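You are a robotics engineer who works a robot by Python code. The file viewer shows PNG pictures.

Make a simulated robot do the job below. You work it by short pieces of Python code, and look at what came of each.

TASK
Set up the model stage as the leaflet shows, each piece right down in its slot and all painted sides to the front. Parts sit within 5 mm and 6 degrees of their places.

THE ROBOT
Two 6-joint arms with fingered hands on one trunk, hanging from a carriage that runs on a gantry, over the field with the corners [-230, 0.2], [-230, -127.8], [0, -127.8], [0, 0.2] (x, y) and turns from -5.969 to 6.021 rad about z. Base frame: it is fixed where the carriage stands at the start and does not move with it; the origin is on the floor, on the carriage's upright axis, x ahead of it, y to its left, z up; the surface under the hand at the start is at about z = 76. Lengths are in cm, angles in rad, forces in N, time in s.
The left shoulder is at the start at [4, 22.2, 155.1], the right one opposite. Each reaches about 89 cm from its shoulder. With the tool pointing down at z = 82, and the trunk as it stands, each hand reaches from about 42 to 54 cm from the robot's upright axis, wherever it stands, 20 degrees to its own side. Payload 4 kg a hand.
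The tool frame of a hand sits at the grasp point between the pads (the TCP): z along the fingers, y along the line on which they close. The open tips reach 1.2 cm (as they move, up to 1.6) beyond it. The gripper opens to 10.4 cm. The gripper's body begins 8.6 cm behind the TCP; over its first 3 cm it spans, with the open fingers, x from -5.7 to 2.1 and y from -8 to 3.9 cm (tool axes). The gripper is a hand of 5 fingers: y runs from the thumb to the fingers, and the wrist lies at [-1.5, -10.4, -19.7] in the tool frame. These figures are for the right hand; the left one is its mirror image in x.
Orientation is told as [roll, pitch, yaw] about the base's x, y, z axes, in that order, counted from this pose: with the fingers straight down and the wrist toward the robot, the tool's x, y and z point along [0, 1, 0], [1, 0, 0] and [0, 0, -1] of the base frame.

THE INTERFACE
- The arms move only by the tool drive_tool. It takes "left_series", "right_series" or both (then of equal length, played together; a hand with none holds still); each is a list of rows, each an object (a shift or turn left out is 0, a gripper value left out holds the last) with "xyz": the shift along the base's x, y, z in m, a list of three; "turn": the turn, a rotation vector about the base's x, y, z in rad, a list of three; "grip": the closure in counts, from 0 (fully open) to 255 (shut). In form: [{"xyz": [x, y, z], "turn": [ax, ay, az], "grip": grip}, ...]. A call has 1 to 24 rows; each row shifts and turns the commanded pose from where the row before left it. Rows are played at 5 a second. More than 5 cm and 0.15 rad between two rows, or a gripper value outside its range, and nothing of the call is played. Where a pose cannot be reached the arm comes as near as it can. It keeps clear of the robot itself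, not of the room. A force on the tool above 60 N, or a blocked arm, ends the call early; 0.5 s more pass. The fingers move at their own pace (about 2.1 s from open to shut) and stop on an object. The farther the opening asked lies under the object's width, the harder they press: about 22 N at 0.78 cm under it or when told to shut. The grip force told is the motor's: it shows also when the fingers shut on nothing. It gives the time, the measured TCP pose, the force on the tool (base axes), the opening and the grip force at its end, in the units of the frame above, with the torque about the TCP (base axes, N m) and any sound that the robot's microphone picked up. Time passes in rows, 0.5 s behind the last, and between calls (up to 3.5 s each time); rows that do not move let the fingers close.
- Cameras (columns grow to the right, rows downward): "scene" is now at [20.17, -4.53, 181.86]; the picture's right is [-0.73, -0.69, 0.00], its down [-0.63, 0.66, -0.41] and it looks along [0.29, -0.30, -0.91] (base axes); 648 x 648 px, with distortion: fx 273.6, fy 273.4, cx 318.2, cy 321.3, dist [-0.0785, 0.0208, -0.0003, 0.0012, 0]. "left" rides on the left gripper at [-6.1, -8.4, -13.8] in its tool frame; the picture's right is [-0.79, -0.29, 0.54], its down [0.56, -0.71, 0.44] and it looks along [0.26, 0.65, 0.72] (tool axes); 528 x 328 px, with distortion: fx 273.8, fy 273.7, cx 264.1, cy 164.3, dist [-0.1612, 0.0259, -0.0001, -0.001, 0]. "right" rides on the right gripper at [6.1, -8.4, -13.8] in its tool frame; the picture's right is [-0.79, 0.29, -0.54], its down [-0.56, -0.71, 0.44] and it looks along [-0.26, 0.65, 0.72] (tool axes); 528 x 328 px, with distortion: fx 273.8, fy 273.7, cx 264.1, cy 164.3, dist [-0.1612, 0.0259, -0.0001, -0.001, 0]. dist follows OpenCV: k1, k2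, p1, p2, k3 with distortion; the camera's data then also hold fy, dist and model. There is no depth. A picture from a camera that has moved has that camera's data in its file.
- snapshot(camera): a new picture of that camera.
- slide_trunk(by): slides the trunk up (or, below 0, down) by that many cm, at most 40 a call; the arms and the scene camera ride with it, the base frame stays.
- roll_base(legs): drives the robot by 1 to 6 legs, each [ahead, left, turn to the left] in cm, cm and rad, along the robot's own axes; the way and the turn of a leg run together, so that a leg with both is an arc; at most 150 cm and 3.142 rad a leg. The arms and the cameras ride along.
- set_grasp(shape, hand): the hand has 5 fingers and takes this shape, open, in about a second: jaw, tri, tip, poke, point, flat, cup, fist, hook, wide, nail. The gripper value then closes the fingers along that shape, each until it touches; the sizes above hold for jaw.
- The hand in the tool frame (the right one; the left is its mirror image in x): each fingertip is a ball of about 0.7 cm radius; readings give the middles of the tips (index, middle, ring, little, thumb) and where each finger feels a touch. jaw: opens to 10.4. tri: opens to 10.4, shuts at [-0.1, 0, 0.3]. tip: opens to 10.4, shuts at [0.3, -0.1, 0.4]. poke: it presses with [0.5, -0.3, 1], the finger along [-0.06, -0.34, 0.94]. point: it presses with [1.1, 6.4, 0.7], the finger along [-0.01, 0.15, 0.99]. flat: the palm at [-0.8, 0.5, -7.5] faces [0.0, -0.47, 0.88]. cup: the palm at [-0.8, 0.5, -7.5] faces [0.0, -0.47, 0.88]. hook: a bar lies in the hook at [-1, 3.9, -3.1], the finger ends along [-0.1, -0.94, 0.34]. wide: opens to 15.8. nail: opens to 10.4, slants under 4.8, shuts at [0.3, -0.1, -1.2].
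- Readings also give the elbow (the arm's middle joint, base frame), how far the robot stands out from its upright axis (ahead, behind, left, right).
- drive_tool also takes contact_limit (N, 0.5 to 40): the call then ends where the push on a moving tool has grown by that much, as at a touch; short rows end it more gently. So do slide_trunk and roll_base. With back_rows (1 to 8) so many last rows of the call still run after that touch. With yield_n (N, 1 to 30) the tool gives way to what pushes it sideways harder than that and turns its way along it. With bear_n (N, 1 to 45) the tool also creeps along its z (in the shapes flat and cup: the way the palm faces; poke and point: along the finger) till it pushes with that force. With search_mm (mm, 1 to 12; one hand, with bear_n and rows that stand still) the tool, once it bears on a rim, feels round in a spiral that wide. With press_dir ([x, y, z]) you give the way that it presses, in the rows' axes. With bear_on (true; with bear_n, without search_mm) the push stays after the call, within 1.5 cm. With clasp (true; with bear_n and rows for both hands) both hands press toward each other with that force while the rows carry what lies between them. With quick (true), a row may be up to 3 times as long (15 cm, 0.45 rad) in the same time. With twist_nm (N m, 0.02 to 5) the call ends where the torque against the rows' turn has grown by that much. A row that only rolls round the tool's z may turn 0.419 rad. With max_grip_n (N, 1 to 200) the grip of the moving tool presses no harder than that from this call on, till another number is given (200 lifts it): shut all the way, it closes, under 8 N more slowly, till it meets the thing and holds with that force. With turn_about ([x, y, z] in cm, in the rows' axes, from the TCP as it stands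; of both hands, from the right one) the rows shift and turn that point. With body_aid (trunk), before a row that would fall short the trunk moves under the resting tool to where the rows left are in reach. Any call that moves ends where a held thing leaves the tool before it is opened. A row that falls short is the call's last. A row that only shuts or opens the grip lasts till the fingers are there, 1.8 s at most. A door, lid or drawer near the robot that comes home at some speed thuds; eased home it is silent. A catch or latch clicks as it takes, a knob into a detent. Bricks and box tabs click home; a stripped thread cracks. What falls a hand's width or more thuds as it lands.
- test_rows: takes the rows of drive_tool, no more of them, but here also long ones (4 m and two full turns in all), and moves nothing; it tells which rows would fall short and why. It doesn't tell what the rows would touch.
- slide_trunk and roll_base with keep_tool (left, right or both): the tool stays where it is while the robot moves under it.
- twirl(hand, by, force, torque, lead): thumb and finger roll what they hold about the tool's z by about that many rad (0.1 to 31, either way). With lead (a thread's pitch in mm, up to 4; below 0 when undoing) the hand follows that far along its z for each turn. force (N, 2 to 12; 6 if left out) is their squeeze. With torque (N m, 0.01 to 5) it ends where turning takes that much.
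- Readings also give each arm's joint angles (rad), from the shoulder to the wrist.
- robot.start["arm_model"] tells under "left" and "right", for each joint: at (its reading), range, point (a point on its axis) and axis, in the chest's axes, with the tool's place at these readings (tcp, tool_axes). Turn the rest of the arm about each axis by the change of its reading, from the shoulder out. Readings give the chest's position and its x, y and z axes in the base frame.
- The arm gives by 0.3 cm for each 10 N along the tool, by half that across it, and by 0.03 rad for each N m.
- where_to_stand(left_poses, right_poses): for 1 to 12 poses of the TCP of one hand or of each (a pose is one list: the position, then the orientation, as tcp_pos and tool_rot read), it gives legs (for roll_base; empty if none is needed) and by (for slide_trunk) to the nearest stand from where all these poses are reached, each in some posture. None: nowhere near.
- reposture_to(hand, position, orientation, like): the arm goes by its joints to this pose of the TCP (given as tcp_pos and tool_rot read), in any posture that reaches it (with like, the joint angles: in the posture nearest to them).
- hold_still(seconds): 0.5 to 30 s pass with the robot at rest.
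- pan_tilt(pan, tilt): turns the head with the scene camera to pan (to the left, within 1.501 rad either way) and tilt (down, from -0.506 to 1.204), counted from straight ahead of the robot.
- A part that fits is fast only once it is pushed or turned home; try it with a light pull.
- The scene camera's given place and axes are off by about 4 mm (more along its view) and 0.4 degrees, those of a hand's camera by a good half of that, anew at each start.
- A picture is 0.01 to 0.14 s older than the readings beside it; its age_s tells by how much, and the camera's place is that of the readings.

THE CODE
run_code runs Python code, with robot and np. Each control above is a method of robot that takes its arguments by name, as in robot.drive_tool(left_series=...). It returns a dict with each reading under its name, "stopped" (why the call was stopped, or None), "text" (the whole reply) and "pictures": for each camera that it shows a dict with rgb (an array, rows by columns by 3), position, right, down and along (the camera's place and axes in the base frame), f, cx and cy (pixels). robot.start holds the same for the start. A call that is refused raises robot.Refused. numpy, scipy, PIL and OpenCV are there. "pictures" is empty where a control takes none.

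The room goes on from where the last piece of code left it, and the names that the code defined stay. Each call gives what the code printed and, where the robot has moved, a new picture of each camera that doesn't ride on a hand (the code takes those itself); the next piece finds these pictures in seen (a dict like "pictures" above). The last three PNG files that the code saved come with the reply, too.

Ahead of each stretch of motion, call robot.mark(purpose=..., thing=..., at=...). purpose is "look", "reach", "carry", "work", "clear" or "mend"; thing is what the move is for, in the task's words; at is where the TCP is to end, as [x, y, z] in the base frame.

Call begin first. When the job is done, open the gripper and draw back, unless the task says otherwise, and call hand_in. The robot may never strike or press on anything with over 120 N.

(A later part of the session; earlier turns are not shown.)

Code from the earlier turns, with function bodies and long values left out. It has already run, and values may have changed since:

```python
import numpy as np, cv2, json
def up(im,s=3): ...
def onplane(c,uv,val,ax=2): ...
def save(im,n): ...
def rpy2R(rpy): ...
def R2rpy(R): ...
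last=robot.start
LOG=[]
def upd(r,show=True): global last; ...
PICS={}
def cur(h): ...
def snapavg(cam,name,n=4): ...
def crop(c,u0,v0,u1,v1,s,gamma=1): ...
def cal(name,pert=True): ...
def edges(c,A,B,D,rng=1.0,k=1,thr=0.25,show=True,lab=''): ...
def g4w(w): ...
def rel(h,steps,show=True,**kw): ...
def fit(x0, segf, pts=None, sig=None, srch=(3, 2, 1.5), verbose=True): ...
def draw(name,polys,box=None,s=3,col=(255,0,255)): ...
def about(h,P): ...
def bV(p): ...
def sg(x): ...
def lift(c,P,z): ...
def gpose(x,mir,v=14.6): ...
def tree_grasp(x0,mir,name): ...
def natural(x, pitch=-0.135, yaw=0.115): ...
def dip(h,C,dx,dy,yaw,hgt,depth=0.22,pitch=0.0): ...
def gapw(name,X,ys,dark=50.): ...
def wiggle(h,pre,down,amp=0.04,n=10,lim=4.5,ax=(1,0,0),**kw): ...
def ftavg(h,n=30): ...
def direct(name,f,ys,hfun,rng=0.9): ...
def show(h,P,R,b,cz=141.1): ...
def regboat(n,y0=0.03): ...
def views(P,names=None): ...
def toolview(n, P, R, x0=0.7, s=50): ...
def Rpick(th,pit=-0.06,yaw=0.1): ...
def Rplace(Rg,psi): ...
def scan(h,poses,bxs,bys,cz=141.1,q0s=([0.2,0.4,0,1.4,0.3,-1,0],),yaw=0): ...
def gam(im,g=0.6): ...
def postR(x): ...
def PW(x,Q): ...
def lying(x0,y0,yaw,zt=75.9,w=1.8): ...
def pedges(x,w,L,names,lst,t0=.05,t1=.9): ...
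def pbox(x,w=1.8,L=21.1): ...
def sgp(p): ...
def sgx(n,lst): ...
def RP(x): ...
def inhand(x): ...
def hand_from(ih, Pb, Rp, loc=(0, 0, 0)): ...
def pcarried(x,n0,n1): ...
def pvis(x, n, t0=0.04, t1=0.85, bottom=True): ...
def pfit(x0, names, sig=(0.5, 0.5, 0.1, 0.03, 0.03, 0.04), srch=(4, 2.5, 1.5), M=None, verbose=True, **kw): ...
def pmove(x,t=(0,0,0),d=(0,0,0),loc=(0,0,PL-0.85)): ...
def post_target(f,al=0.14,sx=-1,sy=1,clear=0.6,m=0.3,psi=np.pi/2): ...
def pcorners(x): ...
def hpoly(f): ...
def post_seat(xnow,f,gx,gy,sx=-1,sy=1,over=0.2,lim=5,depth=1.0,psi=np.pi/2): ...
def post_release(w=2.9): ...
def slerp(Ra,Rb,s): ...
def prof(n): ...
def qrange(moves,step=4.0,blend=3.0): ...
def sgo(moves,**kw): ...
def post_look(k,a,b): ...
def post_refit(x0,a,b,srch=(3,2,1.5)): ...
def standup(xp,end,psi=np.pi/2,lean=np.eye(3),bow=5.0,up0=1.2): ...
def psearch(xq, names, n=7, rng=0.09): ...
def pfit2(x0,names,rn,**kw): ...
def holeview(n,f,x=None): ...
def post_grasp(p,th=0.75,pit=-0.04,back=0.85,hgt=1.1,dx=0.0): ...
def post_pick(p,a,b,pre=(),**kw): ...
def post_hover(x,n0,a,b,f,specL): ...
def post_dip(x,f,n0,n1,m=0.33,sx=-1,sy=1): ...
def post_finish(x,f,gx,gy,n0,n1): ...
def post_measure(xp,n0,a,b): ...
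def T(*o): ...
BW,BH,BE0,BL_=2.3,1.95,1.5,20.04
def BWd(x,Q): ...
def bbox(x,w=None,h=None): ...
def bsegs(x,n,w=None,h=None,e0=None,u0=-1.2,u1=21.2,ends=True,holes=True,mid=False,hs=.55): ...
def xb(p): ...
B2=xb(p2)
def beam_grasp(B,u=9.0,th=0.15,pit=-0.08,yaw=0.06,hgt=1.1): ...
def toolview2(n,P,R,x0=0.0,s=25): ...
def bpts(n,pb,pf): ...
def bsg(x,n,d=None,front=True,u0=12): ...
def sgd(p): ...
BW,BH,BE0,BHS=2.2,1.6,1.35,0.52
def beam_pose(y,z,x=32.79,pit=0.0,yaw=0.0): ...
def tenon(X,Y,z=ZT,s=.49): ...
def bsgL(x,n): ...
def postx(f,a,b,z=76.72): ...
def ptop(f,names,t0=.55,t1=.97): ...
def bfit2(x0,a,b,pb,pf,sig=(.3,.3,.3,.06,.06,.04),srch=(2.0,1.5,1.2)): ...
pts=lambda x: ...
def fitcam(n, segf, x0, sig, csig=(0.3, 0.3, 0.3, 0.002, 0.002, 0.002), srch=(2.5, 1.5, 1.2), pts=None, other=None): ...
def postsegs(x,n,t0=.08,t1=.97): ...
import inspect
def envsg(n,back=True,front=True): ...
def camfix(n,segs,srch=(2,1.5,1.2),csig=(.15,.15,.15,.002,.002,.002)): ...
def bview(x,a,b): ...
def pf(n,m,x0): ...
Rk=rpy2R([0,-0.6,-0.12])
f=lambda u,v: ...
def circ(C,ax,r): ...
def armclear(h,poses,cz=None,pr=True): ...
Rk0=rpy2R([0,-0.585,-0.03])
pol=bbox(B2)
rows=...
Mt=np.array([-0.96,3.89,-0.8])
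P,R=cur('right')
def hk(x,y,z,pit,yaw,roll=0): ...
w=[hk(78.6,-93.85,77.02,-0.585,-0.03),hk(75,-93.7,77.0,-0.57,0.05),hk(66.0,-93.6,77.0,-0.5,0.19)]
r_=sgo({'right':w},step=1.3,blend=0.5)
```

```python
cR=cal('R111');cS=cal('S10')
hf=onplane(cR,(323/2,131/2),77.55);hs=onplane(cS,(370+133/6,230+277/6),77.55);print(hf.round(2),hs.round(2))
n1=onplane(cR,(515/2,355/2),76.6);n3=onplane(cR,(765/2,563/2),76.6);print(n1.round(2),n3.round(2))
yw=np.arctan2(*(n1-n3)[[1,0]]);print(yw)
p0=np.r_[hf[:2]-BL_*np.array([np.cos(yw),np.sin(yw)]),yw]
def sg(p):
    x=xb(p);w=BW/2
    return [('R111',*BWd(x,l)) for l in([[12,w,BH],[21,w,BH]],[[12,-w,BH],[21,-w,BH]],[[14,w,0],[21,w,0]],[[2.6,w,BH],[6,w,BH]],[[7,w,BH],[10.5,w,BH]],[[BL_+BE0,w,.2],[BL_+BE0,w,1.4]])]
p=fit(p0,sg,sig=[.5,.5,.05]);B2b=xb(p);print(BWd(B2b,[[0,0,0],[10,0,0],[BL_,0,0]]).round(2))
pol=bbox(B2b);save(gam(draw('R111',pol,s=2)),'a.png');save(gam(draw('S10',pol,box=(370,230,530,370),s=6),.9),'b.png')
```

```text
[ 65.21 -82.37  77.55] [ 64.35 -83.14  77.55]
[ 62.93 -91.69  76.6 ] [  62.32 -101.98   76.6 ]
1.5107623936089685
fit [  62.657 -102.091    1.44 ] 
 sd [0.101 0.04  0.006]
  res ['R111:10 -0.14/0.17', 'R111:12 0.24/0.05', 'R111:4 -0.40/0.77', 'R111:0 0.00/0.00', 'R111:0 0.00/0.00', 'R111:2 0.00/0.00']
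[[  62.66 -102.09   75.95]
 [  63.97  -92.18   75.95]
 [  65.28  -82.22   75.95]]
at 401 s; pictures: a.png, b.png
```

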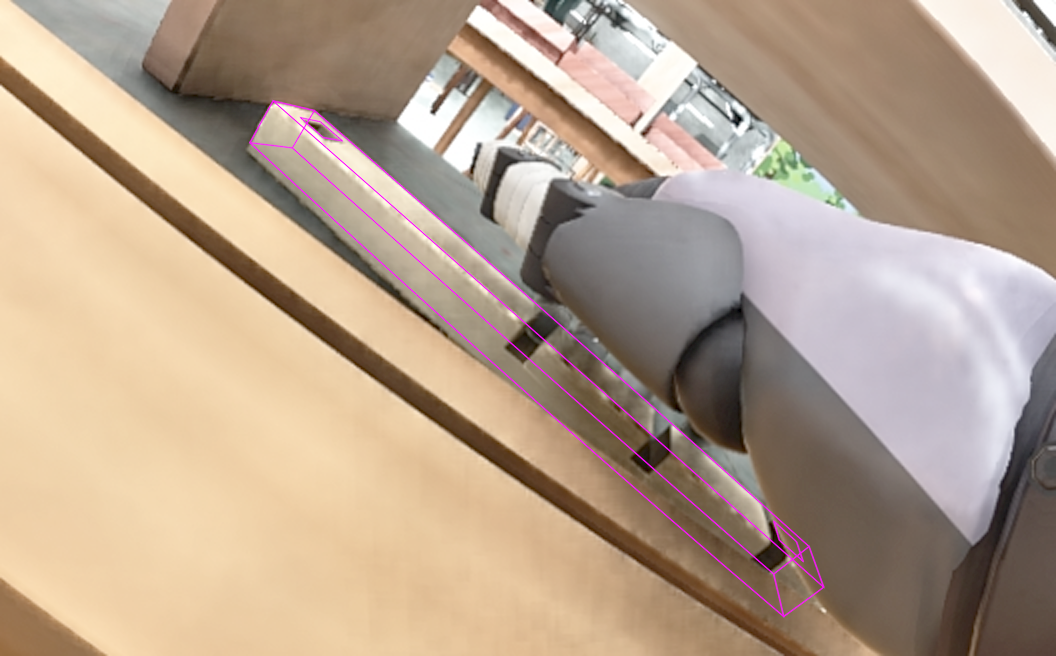

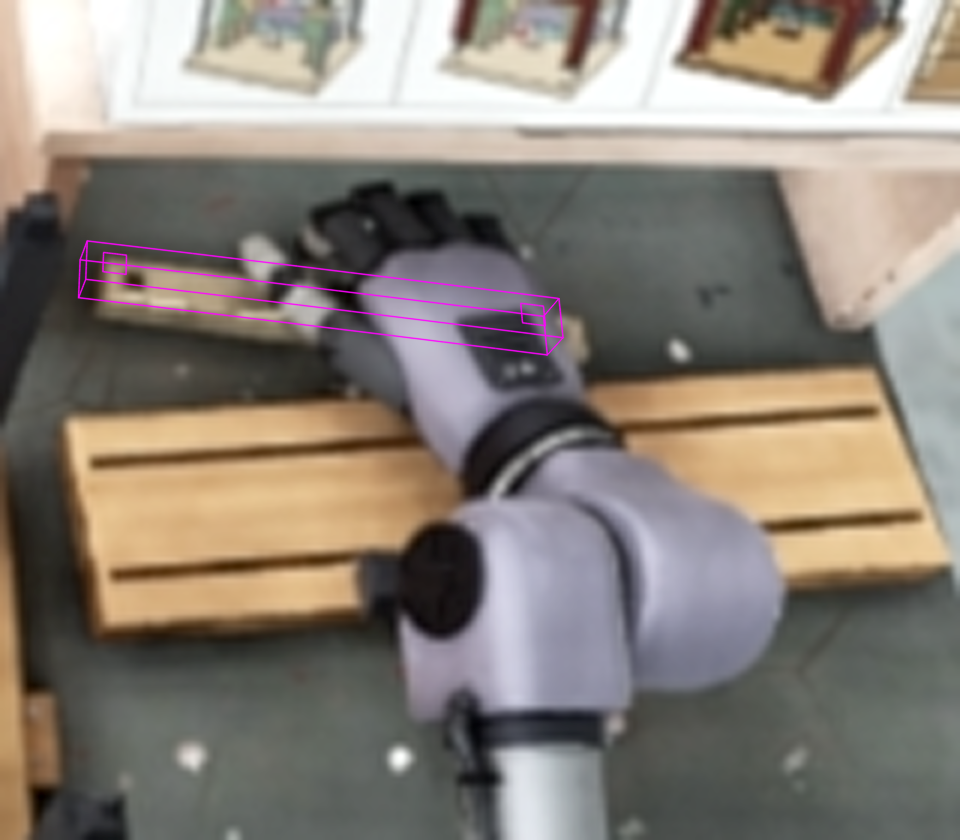

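```python
B2s=xb([61.95,-103.05,1.45]);Pg,Rg=beam_grasp(B2s,u=9,th=.13,pit=-.15);print(Pg.round(2),np.round(R2rpy(Rg),3))
P,R=cur('right');Rp=rpy2R([0.1,-0.22,-0.04])
w=[(P+[0.45,0.05,0.5],R),(P+[0.3,0.05,2.3],R),([58,-93.6,79],rpy2R([0.04,-0.38,0.1])),([54,-94,82.3],Rp)]
armclear('right',w+[(Pg+[-2,0,2.5],Rg),(Pg,Rg)])
robot.mark(purpose='reach',thing='second beam',at=[float(v) for v in Pg.round(1)])
r_=sgo({'right':w},step=2.2,blend=0.7)
r_=robot.set_grasp(shape='tri',hand='right');upd(r_,False);print(r_['right_fingertips'],r_['stopped'])
snapavg('scene','S11');snapavg('right','R112')
pol=bbox(B2s);save(gam(draw('R112',pol,s=2)),'a.png');save(gam(draw('S11',pol,box=(370,230,530,370),s=6),.9),'b.png')
```

```text
[ 62.98 -94.11  77.38] [ 0.131 -0.157 -0.081]
[ 63.2 -93.3  75. ] [ 0.22  0.21  1.6   0.47 -0.7 ] e0.0 elb [ 14.  -91.9  84.1] clear 2.7 3 wrist [ 45.2 -98.2  87.3] cam [ 48.3 -89.9  83.1]
[ 63.  -93.3  76.8] [ 0.22  0.22  1.65  0.45 -0.74] e0.0 elb [ 14.1 -92.2  84.2] clear 3.2 2 wrist [ 45.  -98.2  89.1] cam [ 48.1 -89.9  84.9]
[ 58.  -93.6  79. ] [ 0.14  0.24  1.87  0.32 -0.97] e0.0 elb [ 11.4 -93.   83.6] clear 4.4 3 wrist [ 41.3 -97.6  93.4] cam [ 44.5 -89.4  88.9]
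[ 54.  -94.   82.3] [ 0.15  0.27  2.03  0.25 -1.29] e0.0 elb [ 11.6 -93.7  83.9] clear 5.6 2 wrist [ 39.4 -96.9  99. ] cam [ 42.9 -88.9  94.5]
[ 61.  -94.1  79.9] [ 0.36  0.19  1.7   0.23 -1.25] e0.0 elb [ 18.4 -91.2  85.7] clear 3.6 1 wrist [ 47.4 -97.1  97.4] cam [ 50.8 -89.   92.9]
[ 63.  -94.1  77.4] [ 0.39  0.17  1.57  0.22 -1.15] e0.0 elb [ 19.5 -90.5  86.1] clear 3.6 1 wrist [ 49.4 -97.1  94.9] cam [ 52.8 -89.   90.4]
right 9 min [ 0.13  0.21  0.    1.61  0.25 -1.29 -0.27] max [ 0.22  0.27  0.    2.03  0.47 -0.7   0.2 ] err 0.01
 check right n 9 min margin 0.48 max err 0.01 max dq 0.10 q_end [ 0.15  0.27  0.    2.03  0.25 -1.29  0.2 ]
t 403.2 stopped=None base [-0.37, -62.31, 0.006] chest [-0.36, -62.45, 116.3]
 left pos [11.64, -46.71, 61.85] rot [-0.9, 0.286, -0.304] F [-0.7, 0.1, 0.1] T [0.02, 0.01, 0.0] w 1.51 gf 0.1
 right pos [54.26, -94.24, 82.24] rot [0.102, -0.217, -0.039] F [-0.2, -0.2, -0.4] T [0.01, 0.0, -0.03] w 3.97 gf 0.0
  right joints allow a turn about the tool's z of: [1.92, -1.92]
  err right [ 0.26 -0.24 -0.06] [0.002 0.003 0.001] fk [ 0.22 -0.19 -0.07]
[[1.0, 5.58, 0.42], [-1.05, 5.91, 0.39], [-2.57, -0.56, -5.25], [-4.18, -0.86, -5.9], [0.65, -5.55, 0.33]] None
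at 404 s; pictures: scene, a.png, b.png
```

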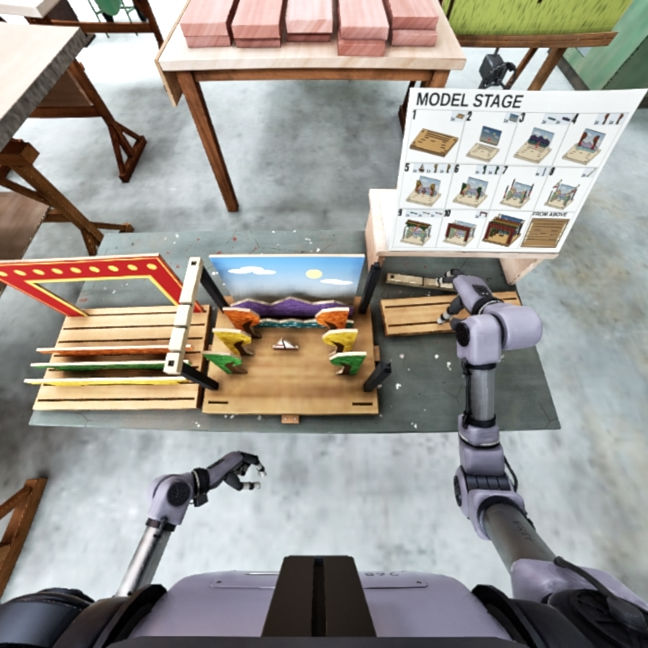

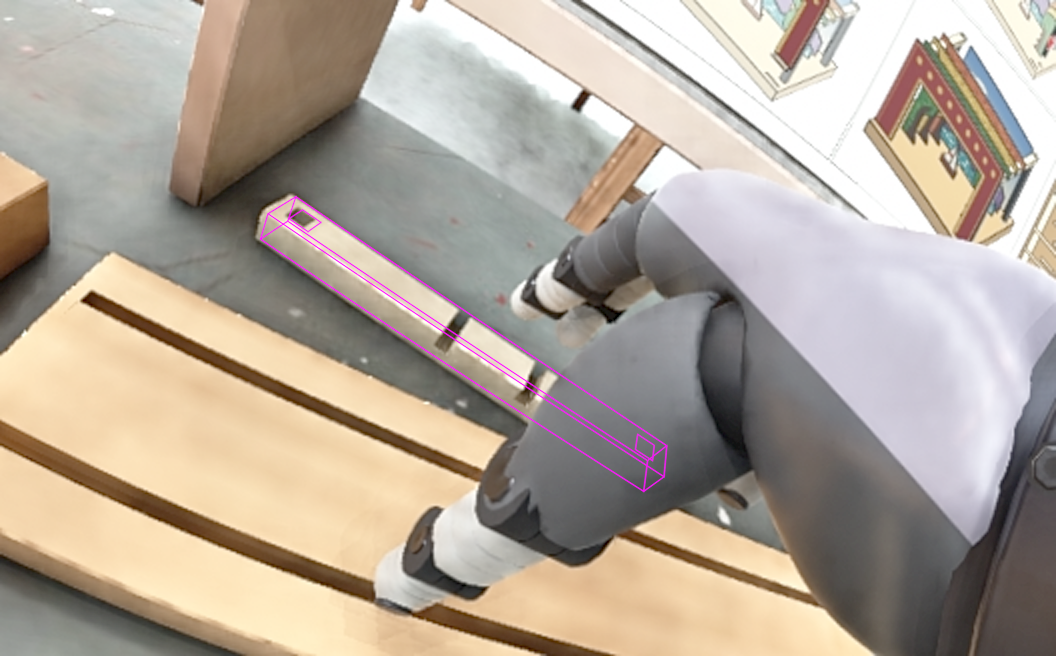

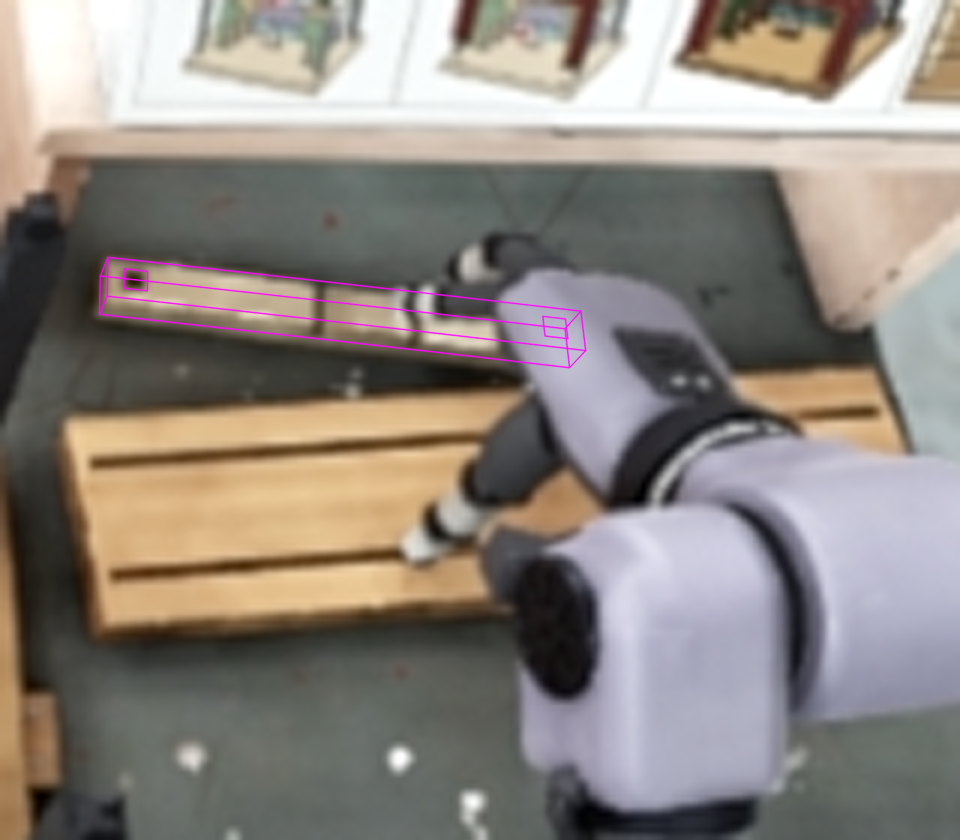

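```python
def sg(p):
    x=xb(p);w=BW/2
    return [('R112',*BWd(x,l)) for l in([[12,-w,BH],[21,-w,BH]],[[7,w,0],[21,w,0]],[[7,-w,BH],[10.5,-w,BH]],[[BL_+BE0,-w*.7,BH],[BL_+BE0,w*.7,BH]])]+[('S11',*BWd(x,l)) for l in([[12,-w,BH],[21,-w,BH]],[[4,w,0],[21,w,0]],[[BL_+BE0,-w*.7,BH],[BL_+BE0,w*.7,BH]])]
p=fit([61.95,-103.05,1.45],sg,sig=[.5,.5,.05]);B2c=xb(p)
def bs(p):return [(n,np.array([p[0],ya,p[1]]),np.array([p[0],yb,p[1]])) for n,ya,yb in(('R112',-85,-93),('S11',-84,-106))]
pb=fit([61.85,90.3],bs,sig=[.5,.5],srch=(5,3,2))
Pg,Rg=beam_grasp(B2c,u=9,th=.13,pit=-.15);print(Pg.round(2),np.round(R2rpy(Rg),3))
pol=bbox(B2c)+[np.array([[pb[0],-78,pb[1]],[pb[0],-110,pb[1]]])];save(gam(draw('R112',pol,s=2)),'a.png')
```

```text
fit [  61.579 -102.747    1.435] 
 sd [0.047 0.037 0.003]
  res ['R112:12 -0.22/0.08', 'R112:11 0.17/0.09', 'R112:2 -0.41/0.03', 'R112:1 -0.12/0.00', 'S11:4 -0.00/0.05', 'S11:8 0.33/0.07', 'S11:1 0.65/0.00']
fit [61.897 90.173] 
 sd [0.036 0.011]
  res ['R112:10 -0.00/0.06', 'S11:12 -0.00/0.15']
[ 62.75 -93.82  77.38] [ 0.131 -0.157 -0.096]
at 404 s; pictures: a.png
```

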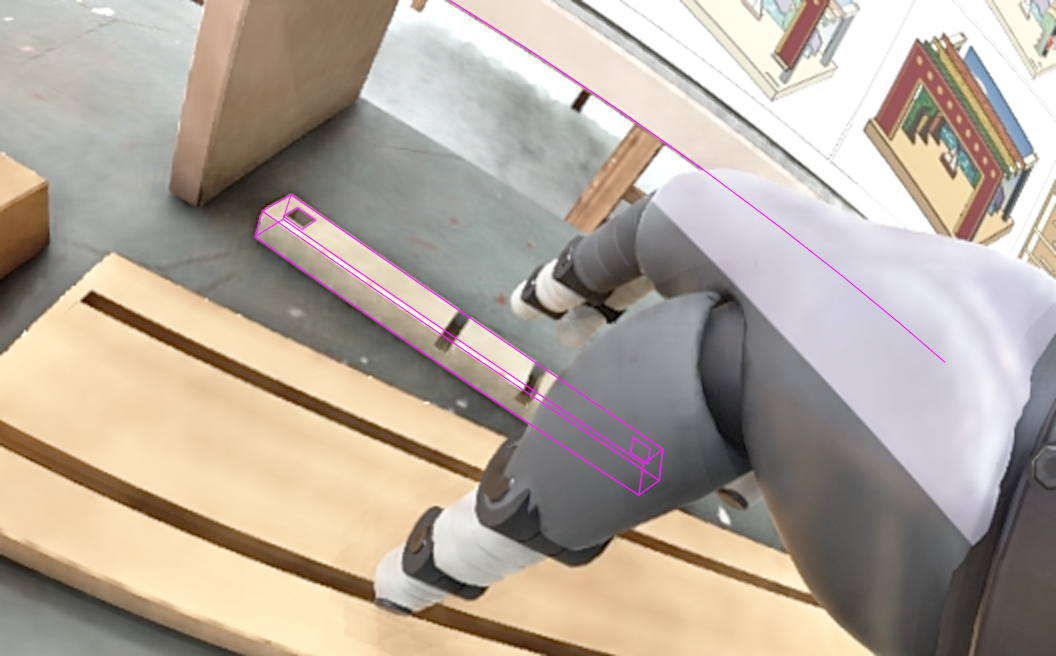

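```python
def rs(p):
    f=lambda y:np.array([p[0]+p[1]*(y+94),y,p[2]])
    return [('R112',f(-81),f(-93)),('S11',f(-81),f(-100))]
pr=fit([58.4,-0.08,78.15],rs,sig=[.5,.05,.1],srch=(4,3,2))
save(gam(draw('R112',[np.array(rs(pr)[1][1:])],s=2)),'a.png')
print(g4w(3.3))
```

```text
fit [56.894 -0.08  79.724] 
 sd [0.109 0.007 0.16 ]
  res ['R112:3 0.07/0.59', 'S11:9 -0.11/0.15']
175
at 404 s; pictures: a.png
```

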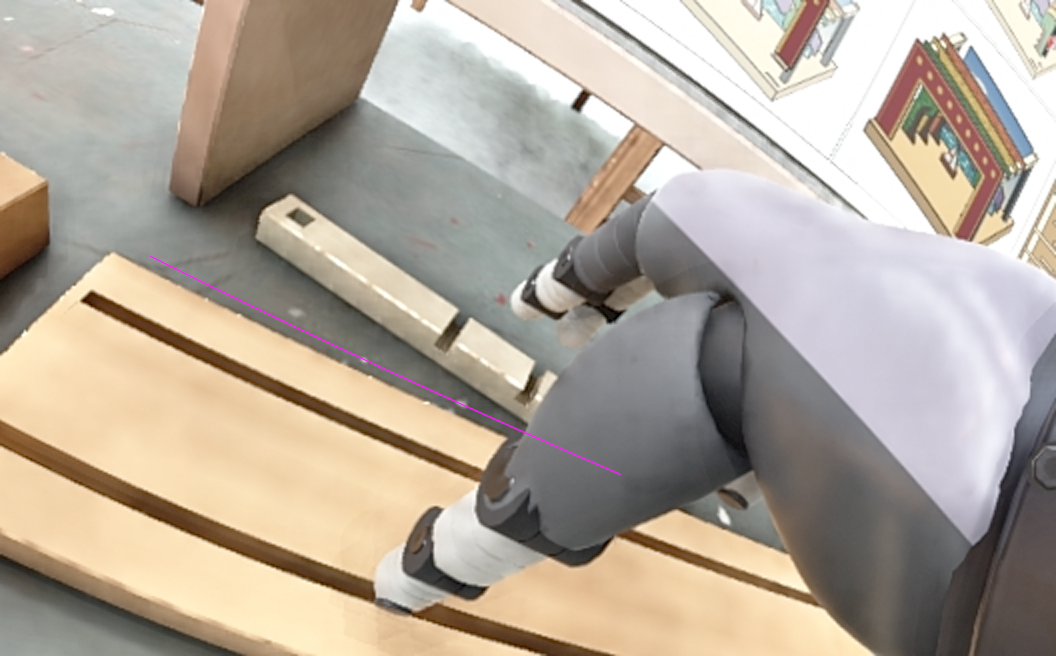

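```python
cR=cal('R112');cS=cal('S11')
for uv in((113,254),(300,348),(500,437),(680,513),(800,553)):print(onplane(cR,(uv[0]/2-.25,uv[1]/2-.25),78.15).round(2))
for uv in((66,418),(300,403),(520,390),(875,368)):print(onplane(cS,(370+uv[0]/6-.42,230+uv[1]/6-.42),78.15).round(2))
```

```text
[ 56.4  -79.13  78.15]
[ 56.89 -86.71  78.15]
[ 57.63 -95.15  78.15]
[  58.4  -104.68   78.15]
[  59.61 -113.45   78.15]
[ 56.55 -78.99  78.15]
[ 57.39 -89.8   78.15]
[  58.16 -100.26   78.15]
[  59.55 -117.96   78.15]
at 404 s; pictures: none, as the robot has not moved
```

```python
yy=Pg[1]
w=[([59.6,yy+.2,79.85],Rg),([60.6,yy+.15,79.5],Rg),([62.0,yy+.05,78.5],Rg),([62.65,yy,78.0],Rg),(Pg+[0.03,0,0],Rg)]
r_=sgo({'right':w},step=1.0,blend=0.3,grip={'right':g4w(3.4)},contact_limit=3)
print(last['right_fingertips'])
P,R=cur('right');print((np.array(last['right_fingertips'])@R.T+P).round(2)[[0,1,4]])
snapavg('scene','S12');snapavg('right','R113')
pol=bbox(B2c);save(gam(draw('R113',pol,s=2)),'a.png');save(gam(draw('S12',pol,box=(370,230,530,370),s=6),.9),'b.png')
```

```text
right 12 min [ 0.16  0.16  0.    1.58  0.19 -1.29  0.14] max [ 0.38  0.27  0.    2.01  0.26 -1.15  0.2 ] err 0.01
 check right n 12 min margin 0.51 max err 0.01 max dq 0.05 q_end [ 0.38  0.16  0.    1.58  0.19 -1.15  0.14]
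t 407.7 stopped=stopped in row 9 (right hand): the force on the tool changed by as much as was asked; the commanded pose now lies on the row's line, as far along as the tool got base [-0.37, -62.31, 0.006] chest [-0.33, -62.45, 116.29]
 left pos [11.67, -46.72, 61.86] rot [-0.9, 0.286, -0.304] F [0.6, 0.1, -0.6] T [0.03, -0.01, 0.01] w 1.51 gf 0.0
 right pos [59.99, -93.6, 79.83] rot [0.131, -0.164, -0.101] F [0.3, -0.5, -1.4] T [0.01, 0.01, 0.03] w 3.46 gf 0.0
  right joints allow a turn about the tool's z of: [2.094, -2.618]
  stopped in row 9 (right hand): the force on the tool changed by as much as was asked; the commanded pose now lies on the row's line, as far along as the tool got
  err right [-2.79  0.22  2.45] [-0.001 -0.007 -0.005] fk [-2.65  0.25  2.43]
[[0.83, 2.43, 0.46], [-0.97, 2.41, 0.44], [-2.62, -0.74, -5.47], [-4.19, -0.97, -6.21], [0.01, -2.54, 0.29]]
[[ 62.52 -92.97  79.88]
 [ 62.36 -94.75  79.67]
 [ 57.55 -93.3   79.13]]
at 408 s; pictures: scene, a.png, b.png
```

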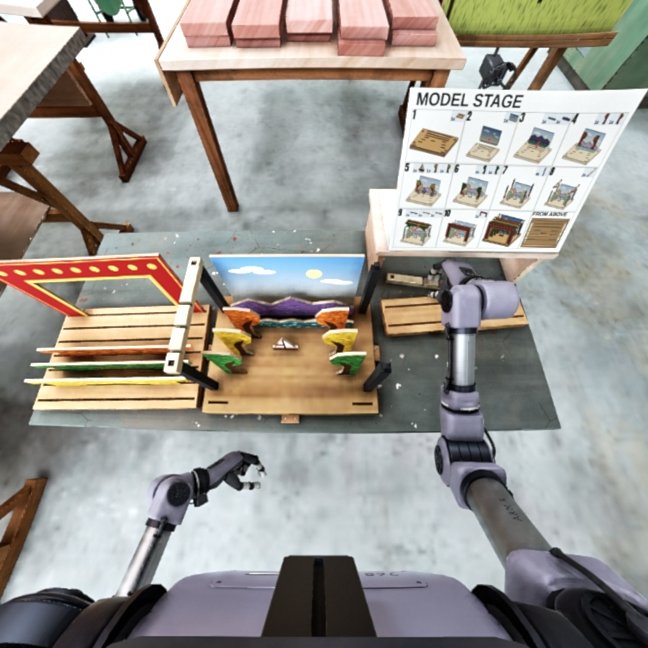

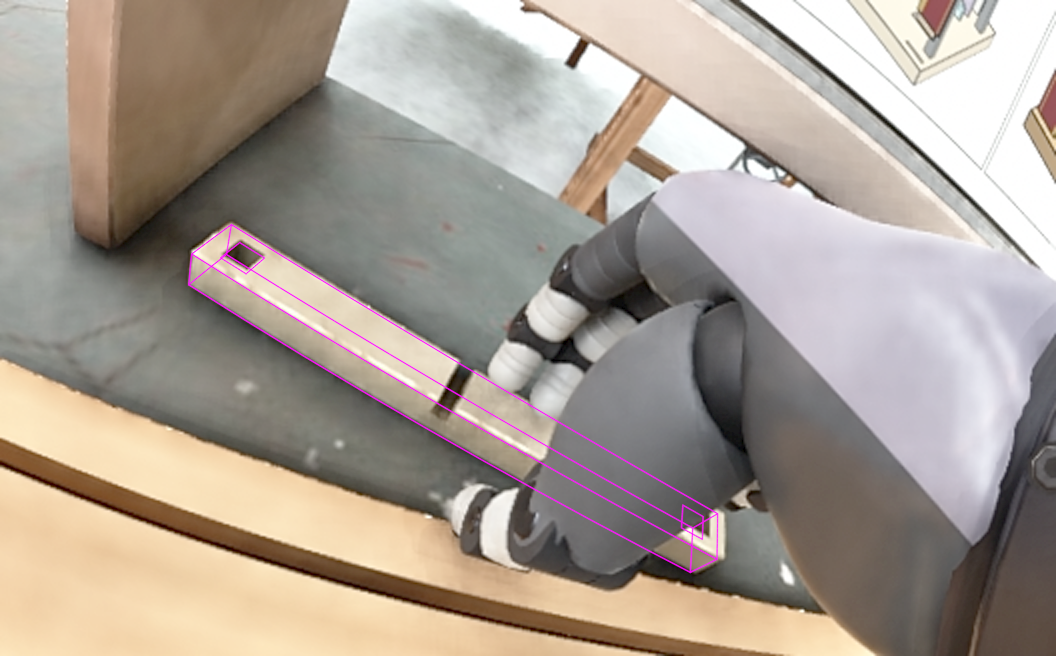

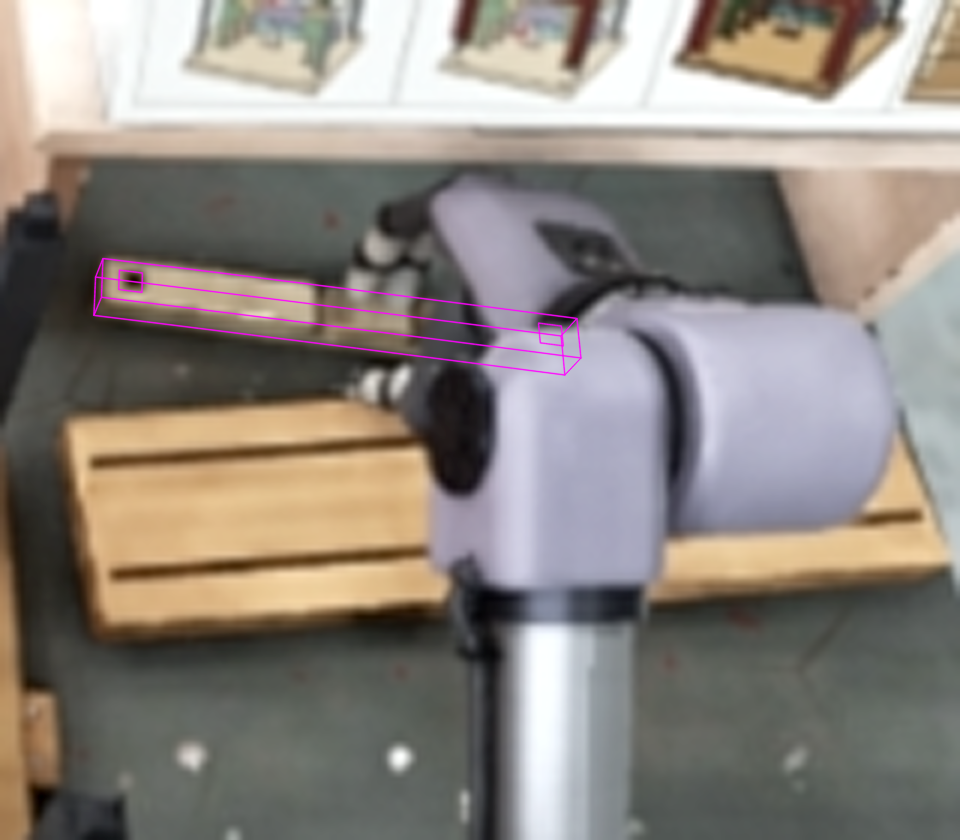

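```python
cS=cal('S12');o=np.array(cS['position'])
save(gam(crop(PICS['S12'],430,245,490,305,16),.8),'a.png')
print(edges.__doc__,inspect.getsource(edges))
g=PICS['S12']['rgb'].astype(float)
for u in(446,448,450,456,462):print(u,[int(g[v,u,2]) for v in range(253,266)])
print(LOG[-1]['text'][:400])
```

```text
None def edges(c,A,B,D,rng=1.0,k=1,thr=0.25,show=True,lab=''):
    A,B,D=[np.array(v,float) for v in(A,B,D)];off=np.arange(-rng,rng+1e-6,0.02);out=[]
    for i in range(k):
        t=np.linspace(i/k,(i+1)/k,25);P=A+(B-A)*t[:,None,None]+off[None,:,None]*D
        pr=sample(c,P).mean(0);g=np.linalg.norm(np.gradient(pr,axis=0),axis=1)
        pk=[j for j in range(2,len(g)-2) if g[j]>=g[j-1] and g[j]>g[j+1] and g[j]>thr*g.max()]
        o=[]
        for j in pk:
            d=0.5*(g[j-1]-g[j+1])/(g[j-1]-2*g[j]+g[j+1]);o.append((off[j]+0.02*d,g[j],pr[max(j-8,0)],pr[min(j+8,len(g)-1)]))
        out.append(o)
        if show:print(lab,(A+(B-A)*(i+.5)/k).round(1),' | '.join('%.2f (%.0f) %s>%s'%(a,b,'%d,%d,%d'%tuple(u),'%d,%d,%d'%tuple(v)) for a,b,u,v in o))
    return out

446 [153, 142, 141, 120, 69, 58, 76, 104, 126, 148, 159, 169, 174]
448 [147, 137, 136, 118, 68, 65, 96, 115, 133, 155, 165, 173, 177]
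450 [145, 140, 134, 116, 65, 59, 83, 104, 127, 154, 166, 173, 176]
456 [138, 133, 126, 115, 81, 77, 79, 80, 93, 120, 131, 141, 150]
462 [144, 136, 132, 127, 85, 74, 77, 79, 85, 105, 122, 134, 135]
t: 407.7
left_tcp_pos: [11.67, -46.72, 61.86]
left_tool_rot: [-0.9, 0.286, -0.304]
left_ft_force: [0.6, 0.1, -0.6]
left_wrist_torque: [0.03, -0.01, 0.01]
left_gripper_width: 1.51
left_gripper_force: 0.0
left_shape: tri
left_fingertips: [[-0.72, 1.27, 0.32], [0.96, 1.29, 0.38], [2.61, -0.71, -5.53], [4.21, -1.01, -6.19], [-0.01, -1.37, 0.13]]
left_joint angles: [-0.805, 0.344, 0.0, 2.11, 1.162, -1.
at 408 s; pictures: a.png
```

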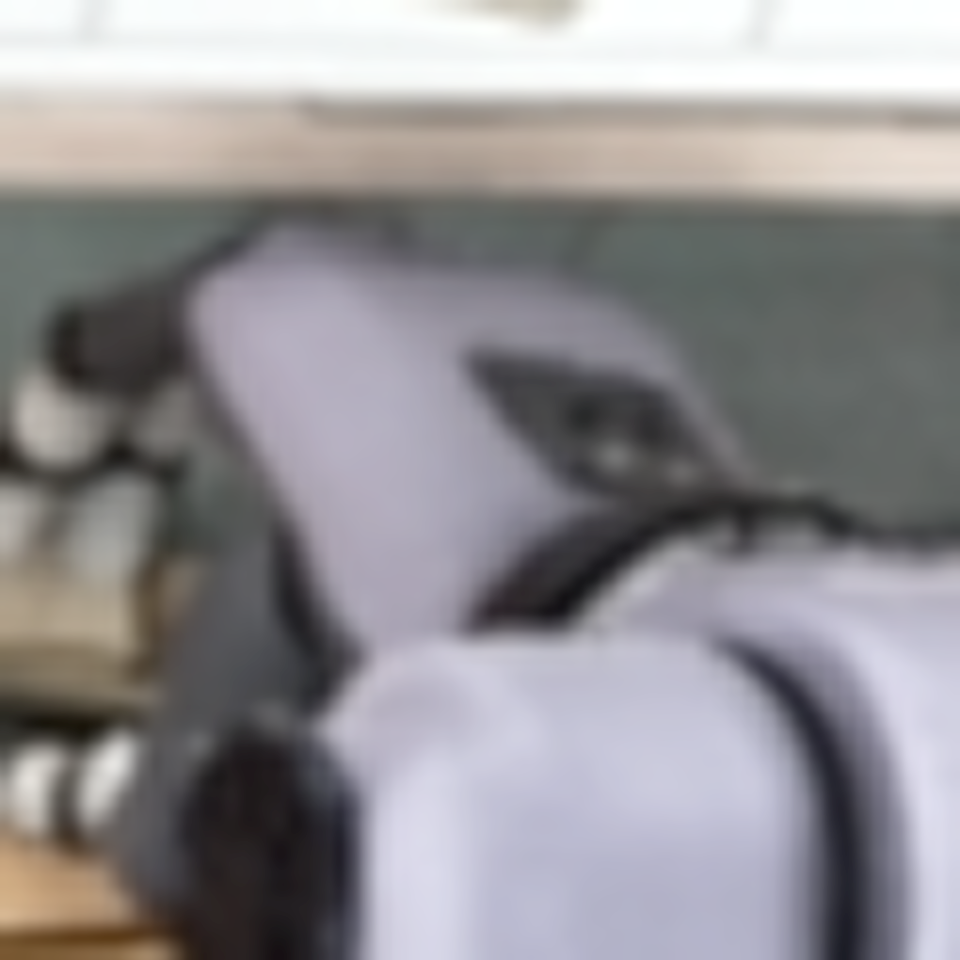

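```python
Gp=lambda pit:beam_grasp(B2c,u=9,th=.13,pit=pit)[1]
w=[([60.3,yy+.15,80.0],Gp(-.25)),([60.65,yy+.12,79.95],Gp(-.3)),([61.35,yy+.1,79.25],Gp(-.3)),([62.15,yy+.05,78.4],Gp(-.29)),([62.7,yy,77.8],Gp(-.22)),([62.8,yy,77.42],Gp(-.15))]
r_=sgo({'right':w},step=0.9,blend=0.3,contact_limit=4)
P,R=cur('right');print((np.array(last['right_fingertips'])@R.T+P).round(2)[[0,1,4]])
snapavg('scene','S13');snapavg('right','R114')
pol=bbox(B2c);save(gam(draw('R114',pol,s=2)),'a.png');save(gam(draw('S13',pol,box=(370,230,530,370),s=6),.9),'b.png')
```

```text
right 14 min [ 0.26  0.16  0.    1.58  0.16 -1.24  0.14] max [ 0.38  0.17  0.    1.78  0.19 -1.02  0.19] err 0.01
 check right n 14 min margin 0.56 max err 0.01 max dq 0.04 q_end [ 0.38  0.16  0.    1.58  0.19 -1.16  0.14]
t 411.4 stopped=stopped in row 14 (right hand): the force on the tool changed by as much as was asked; the commanded pose now lies on the row's line, as far along as the tool got base [-0.37, -62.31, 0.006] chest [-0.34, -62.45, 116.29]
 left pos [11.67, -46.72, 61.86] rot [-0.9, 0.286, -0.304] F [0.3, -0.3, 0.3] T [-0.01, -0.01, -0.02] w 1.51 gf 0.0
 right pos [62.79, -93.79, 77.66] rot [0.13, -0.165, -0.096] F [0.1, -0.2, 0.4] T [-0.04, 0.02, -0.02] w 3.46 gf 0.0
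  right_touch: [None, None, None, None, [-0.61, -2.64, 1.14]]
  right joints allow a turn about the tool's z of: [2.443, -1.92]
  stopped in row 14 (right hand): the force on the tool changed by as much as was asked; the commanded pose now lies on the row's line, as far along as the tool got
  err right [-0.01  0.03  0.24] [-0.002 -0.008  0.   ] fk [0.09 0.07 0.08]
[[ 65.32 -93.15  77.72]
 [ 65.16 -94.93  77.5 ]
 [ 60.35 -93.51  76.96]]
at 411 s; pictures: scene, a.png, b.png
```

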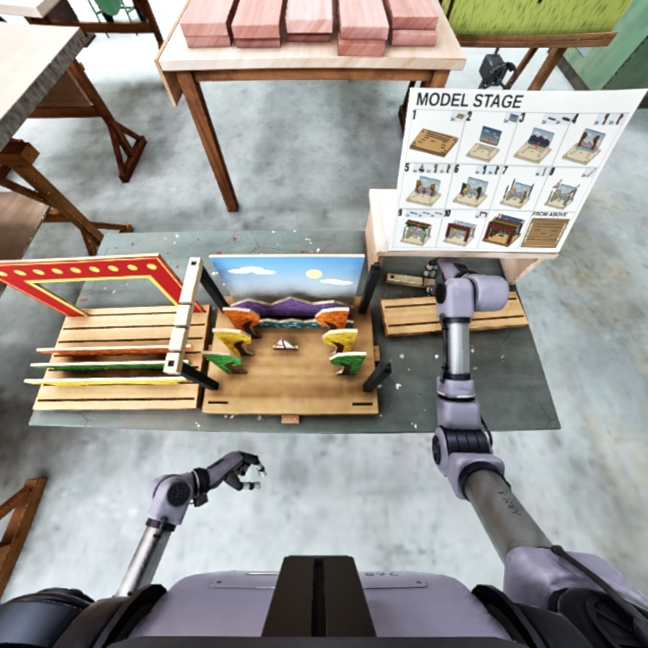

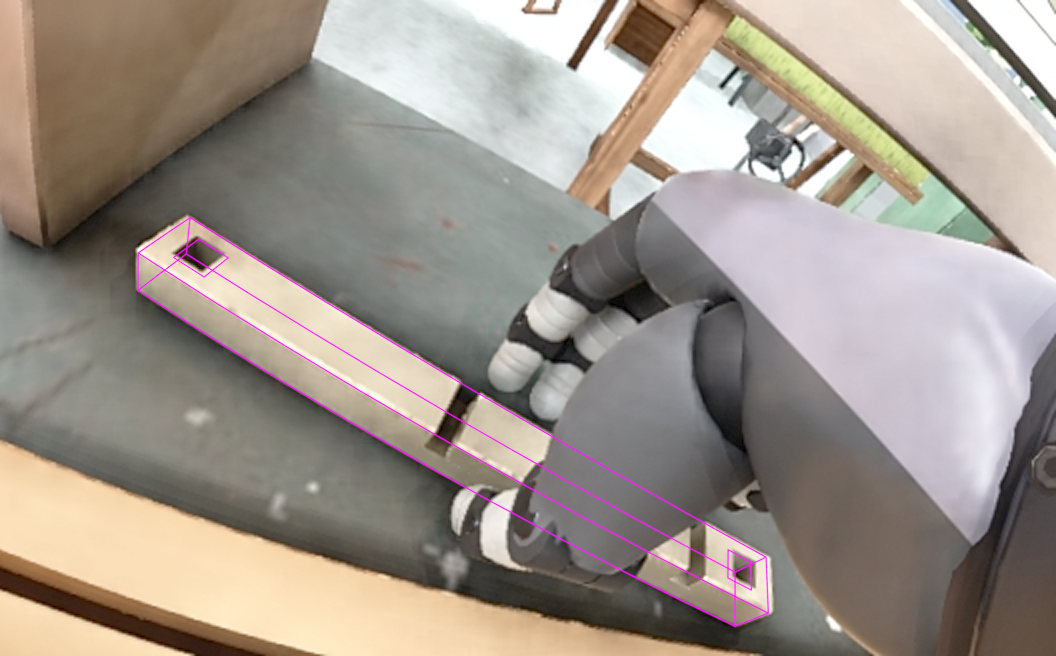

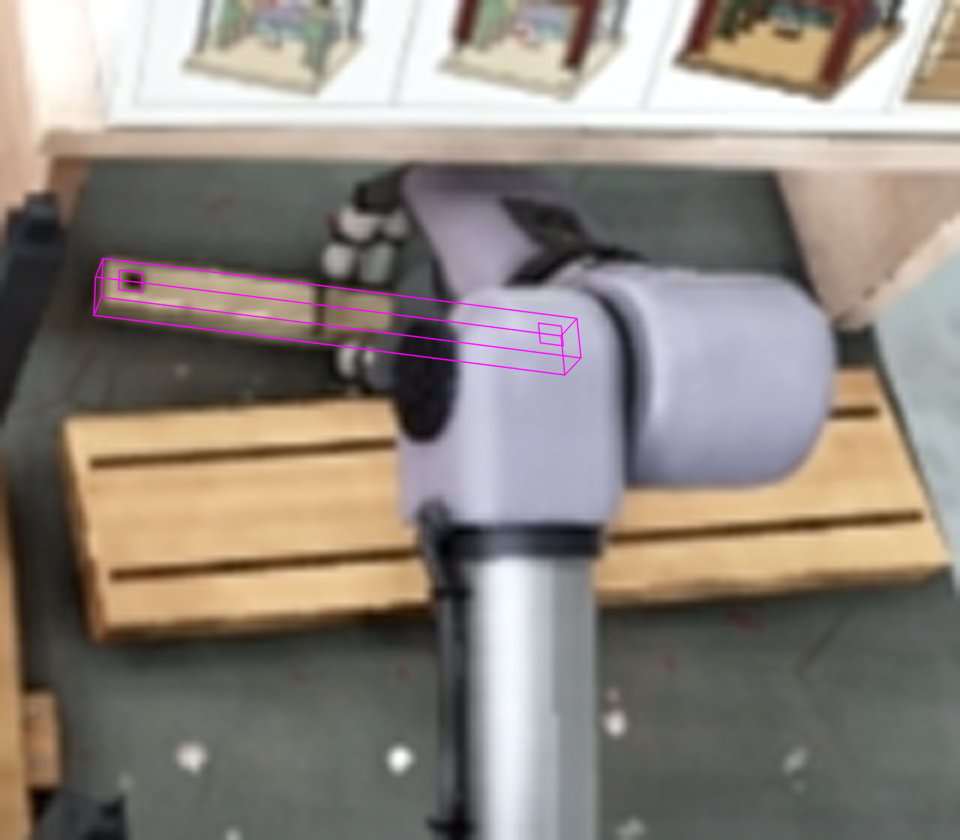

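```python
rows=[{'d':(-0.2,0,0.06),'t':(0,0.03,0)},{'d':(-0.17,0,0.0),'t':(0,0.03,0)},{'g':255},{},{}]
r_=rel('right',rows,turn_about=about('right',[60.35,-93.5,76.96]))
P,R=cur('right');print(last['right_fingertips']);print((np.array(last['right_fingertips'])@R.T+P).round(2)[[0,1,4]]);print([(np.array(t)@R.T+P).round(2) for t in last['right_touch'] if t])
snapavg('right','R115');save(gam(draw('R115',pol,s=2)),'a.png')
```

```text
t 413.9 stop=None right [62.48, -93.82, 77.51] [0.124, -0.107, -0.099] F [-0.4, -0.4, -0.9] T [0.03, 0.02, 0.01] w 1.62 gf 21.3
    left_mean force [-0.26, 0.07, -0.15]
    right_mean force [0.26, 0.33, -0.09]
    right_touch [[0.74, 1.11, 0.34], [-1.05, 1.0, 0.34], None, None, [0.02, -1.14, 0.36]]
[[0.68, 1.5, 0.42], [-1.01, 1.48, 0.39], [-2.61, -0.67, -6.3], [-4.19, -0.9, -6.85], [0.01, -1.61, 0.16]]
[[ 64.07 -93.25  77.34]
 [ 63.9  -94.92  77.16]
 [ 60.91 -93.63  77.18]]
[array([ 63.68, -93.16,  77.38]), array([ 63.42, -94.92,  77.15]), array([ 61.4 , -93.65,  77.04])]
at 414 s; pictures: scene, a.png
```

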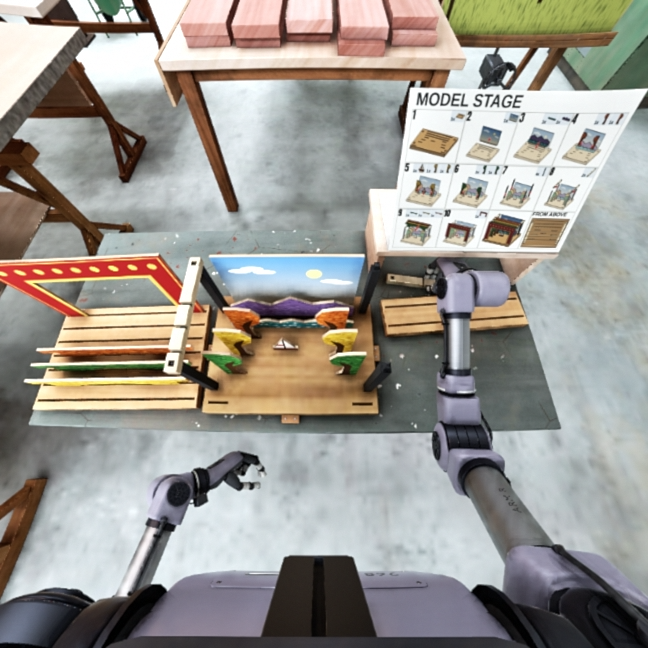

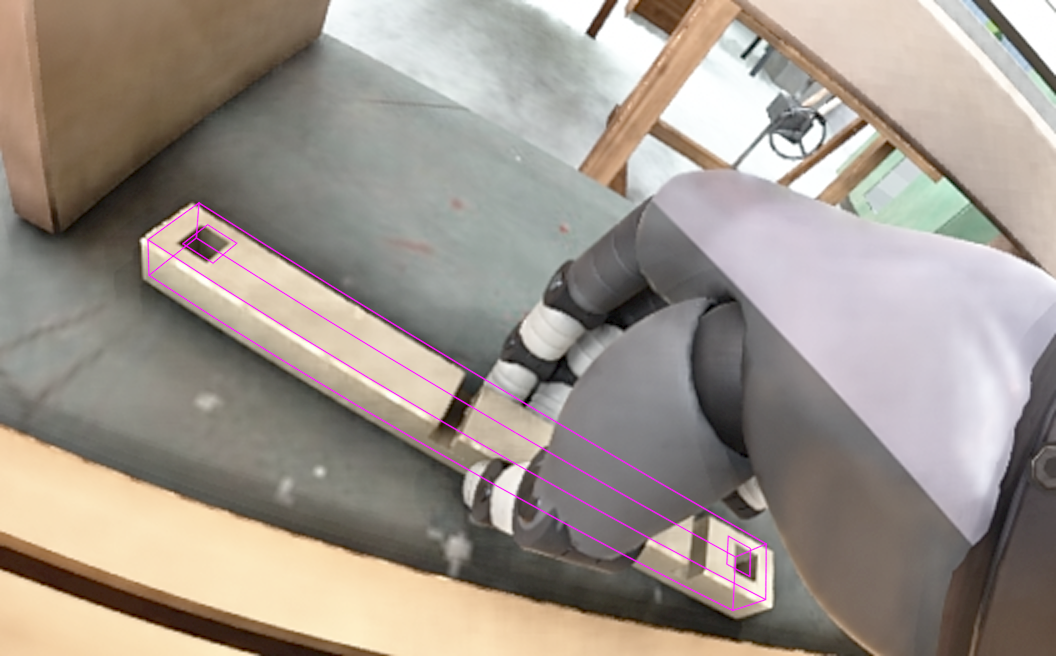

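```python
robot.mark(purpose='carry',thing='second beam onto the right posts',at=[42.1,-73.9,99.5])
H=lambda pit,yaw:rpy2R([0.125,pit,yaw])
w=[([62.15,-93.8,77.95],H(-.19,-.04)),([61.2,-93.8,79.0],H(-.27,.04)),([60.2,-93.8,80.2],H(-.28,.07)),([58.4,-93.8,81.3],H(-.25,.07))]
r_=sgo({'right':w},step=1.0,blend=0.3,contact_limit=6)
if not r_['stopped']:
    w=[([55,-93.8,84],H(-.2,.0)),([53,-94,88],H(-.2,-.15))];armclear('right',w)
    r_=sgo({'right':w},step=2.5)
snapavg('right','R116');save(gam(np.array(up(PICS['R116']['rgb'],2))),'a.png')
```

```text
right 12 min [ 0.24  0.16  0.    1.58  0.19 -1.21  0.02] max [ 0.4   0.29  0.    1.86  0.41 -1.1   0.14] err 0.01
 check right n 12 min margin 0.56 max err 0.01 max dq 0.04 q_end [ 0.24  0.29  0.    1.86  0.41 -1.19  0.06]
t 417.3 stopped=None base [-0.37, -62.31, 0.006] chest [-0.35, -62.45, 116.3]
 left pos [11.64, -46.72, 61.85] rot [-0.9, 0.286, -0.304] F [0.3, 0.6, 0.3] T [0.03, 0.02, -0.04] w 1.51 gf 0.0
 right pos [58.29, -93.72, 81.32] rot [0.128, -0.247, 0.073] F [-0.4, 0.0, -0.5] T [-0.03, 0.01, 0.0] w 1.62 gf 22.0
  right_touch: [[0.69, 1.18, 0.28], [-1.1, 1.02, 0.31], None, None, [0.06, -1.08, 0.27]]
  right joints allow a turn about the tool's z of: [2.094, -1.92]
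  err right [-0.11  0.08  0.02] [0.003 0.003 0.004] fk [0.05 0.08 0.01]
[ 55.  -93.8  84. ] [ 0.21  0.3   2.02  0.34 -1.35] e0.0 elb [ 13.6 -94.9  84.8] clear 5.4 1 wrist [ 40.9 -97.7 100.9] cam [ 43.9 -89.5  96.5]
[ 53 -94  88] [ 0.23  0.25  2.15  0.19 -1.51] e0.0 elb [ 14.2 -93.3  84.5] clear 5.1 1 wrist [ 38.5 -95.8 104.9] cam [ 42.7 -88.1 100.5]
right 5 min [ 0.21  0.25  0.    1.91  0.19 -1.51  0.1 ] max [ 0.23  0.3   0.    2.15  0.39 -1.24  0.32] err 0.00
 check right n 5 min margin 0.37 max err 0.00 max dq 0.08 q_end [ 0.23  0.25  0.    2.15  0.19 -1.51  0.32]
t 418.9 stopped=None base [-0.37, -62.31, 0.006] chest [-0.35, -62.44, 116.3]
 left pos [11.65, -46.7, 61.86] rot [-0.9, 0.286, -0.304] F [-0.6, -0.2, 1.4] T [-0.02, -0.02, 0.01] w 1.51 gf 0.1
 right pos [53.04, -93.99, 87.97] rot [0.123, -0.195, -0.148] F [0.0, 0.6, -0.2] T [0.01, -0.03, -0.02] w 1.62 gf 21.9
  right_touch: [[0.64, 1.02, 0.31], [-1.0, 1.07, 0.33], None, None, [0.03, -1.09, 0.33]]
  right joints allow a turn about the tool's z of: [1.571, -1.92]
  err right [ 0.04  0.01 -0.03] [-0.001  0.005  0.002] fk [ 0.04  0.03 -0.08]
at 419 s; pictures: scene, a.png
```

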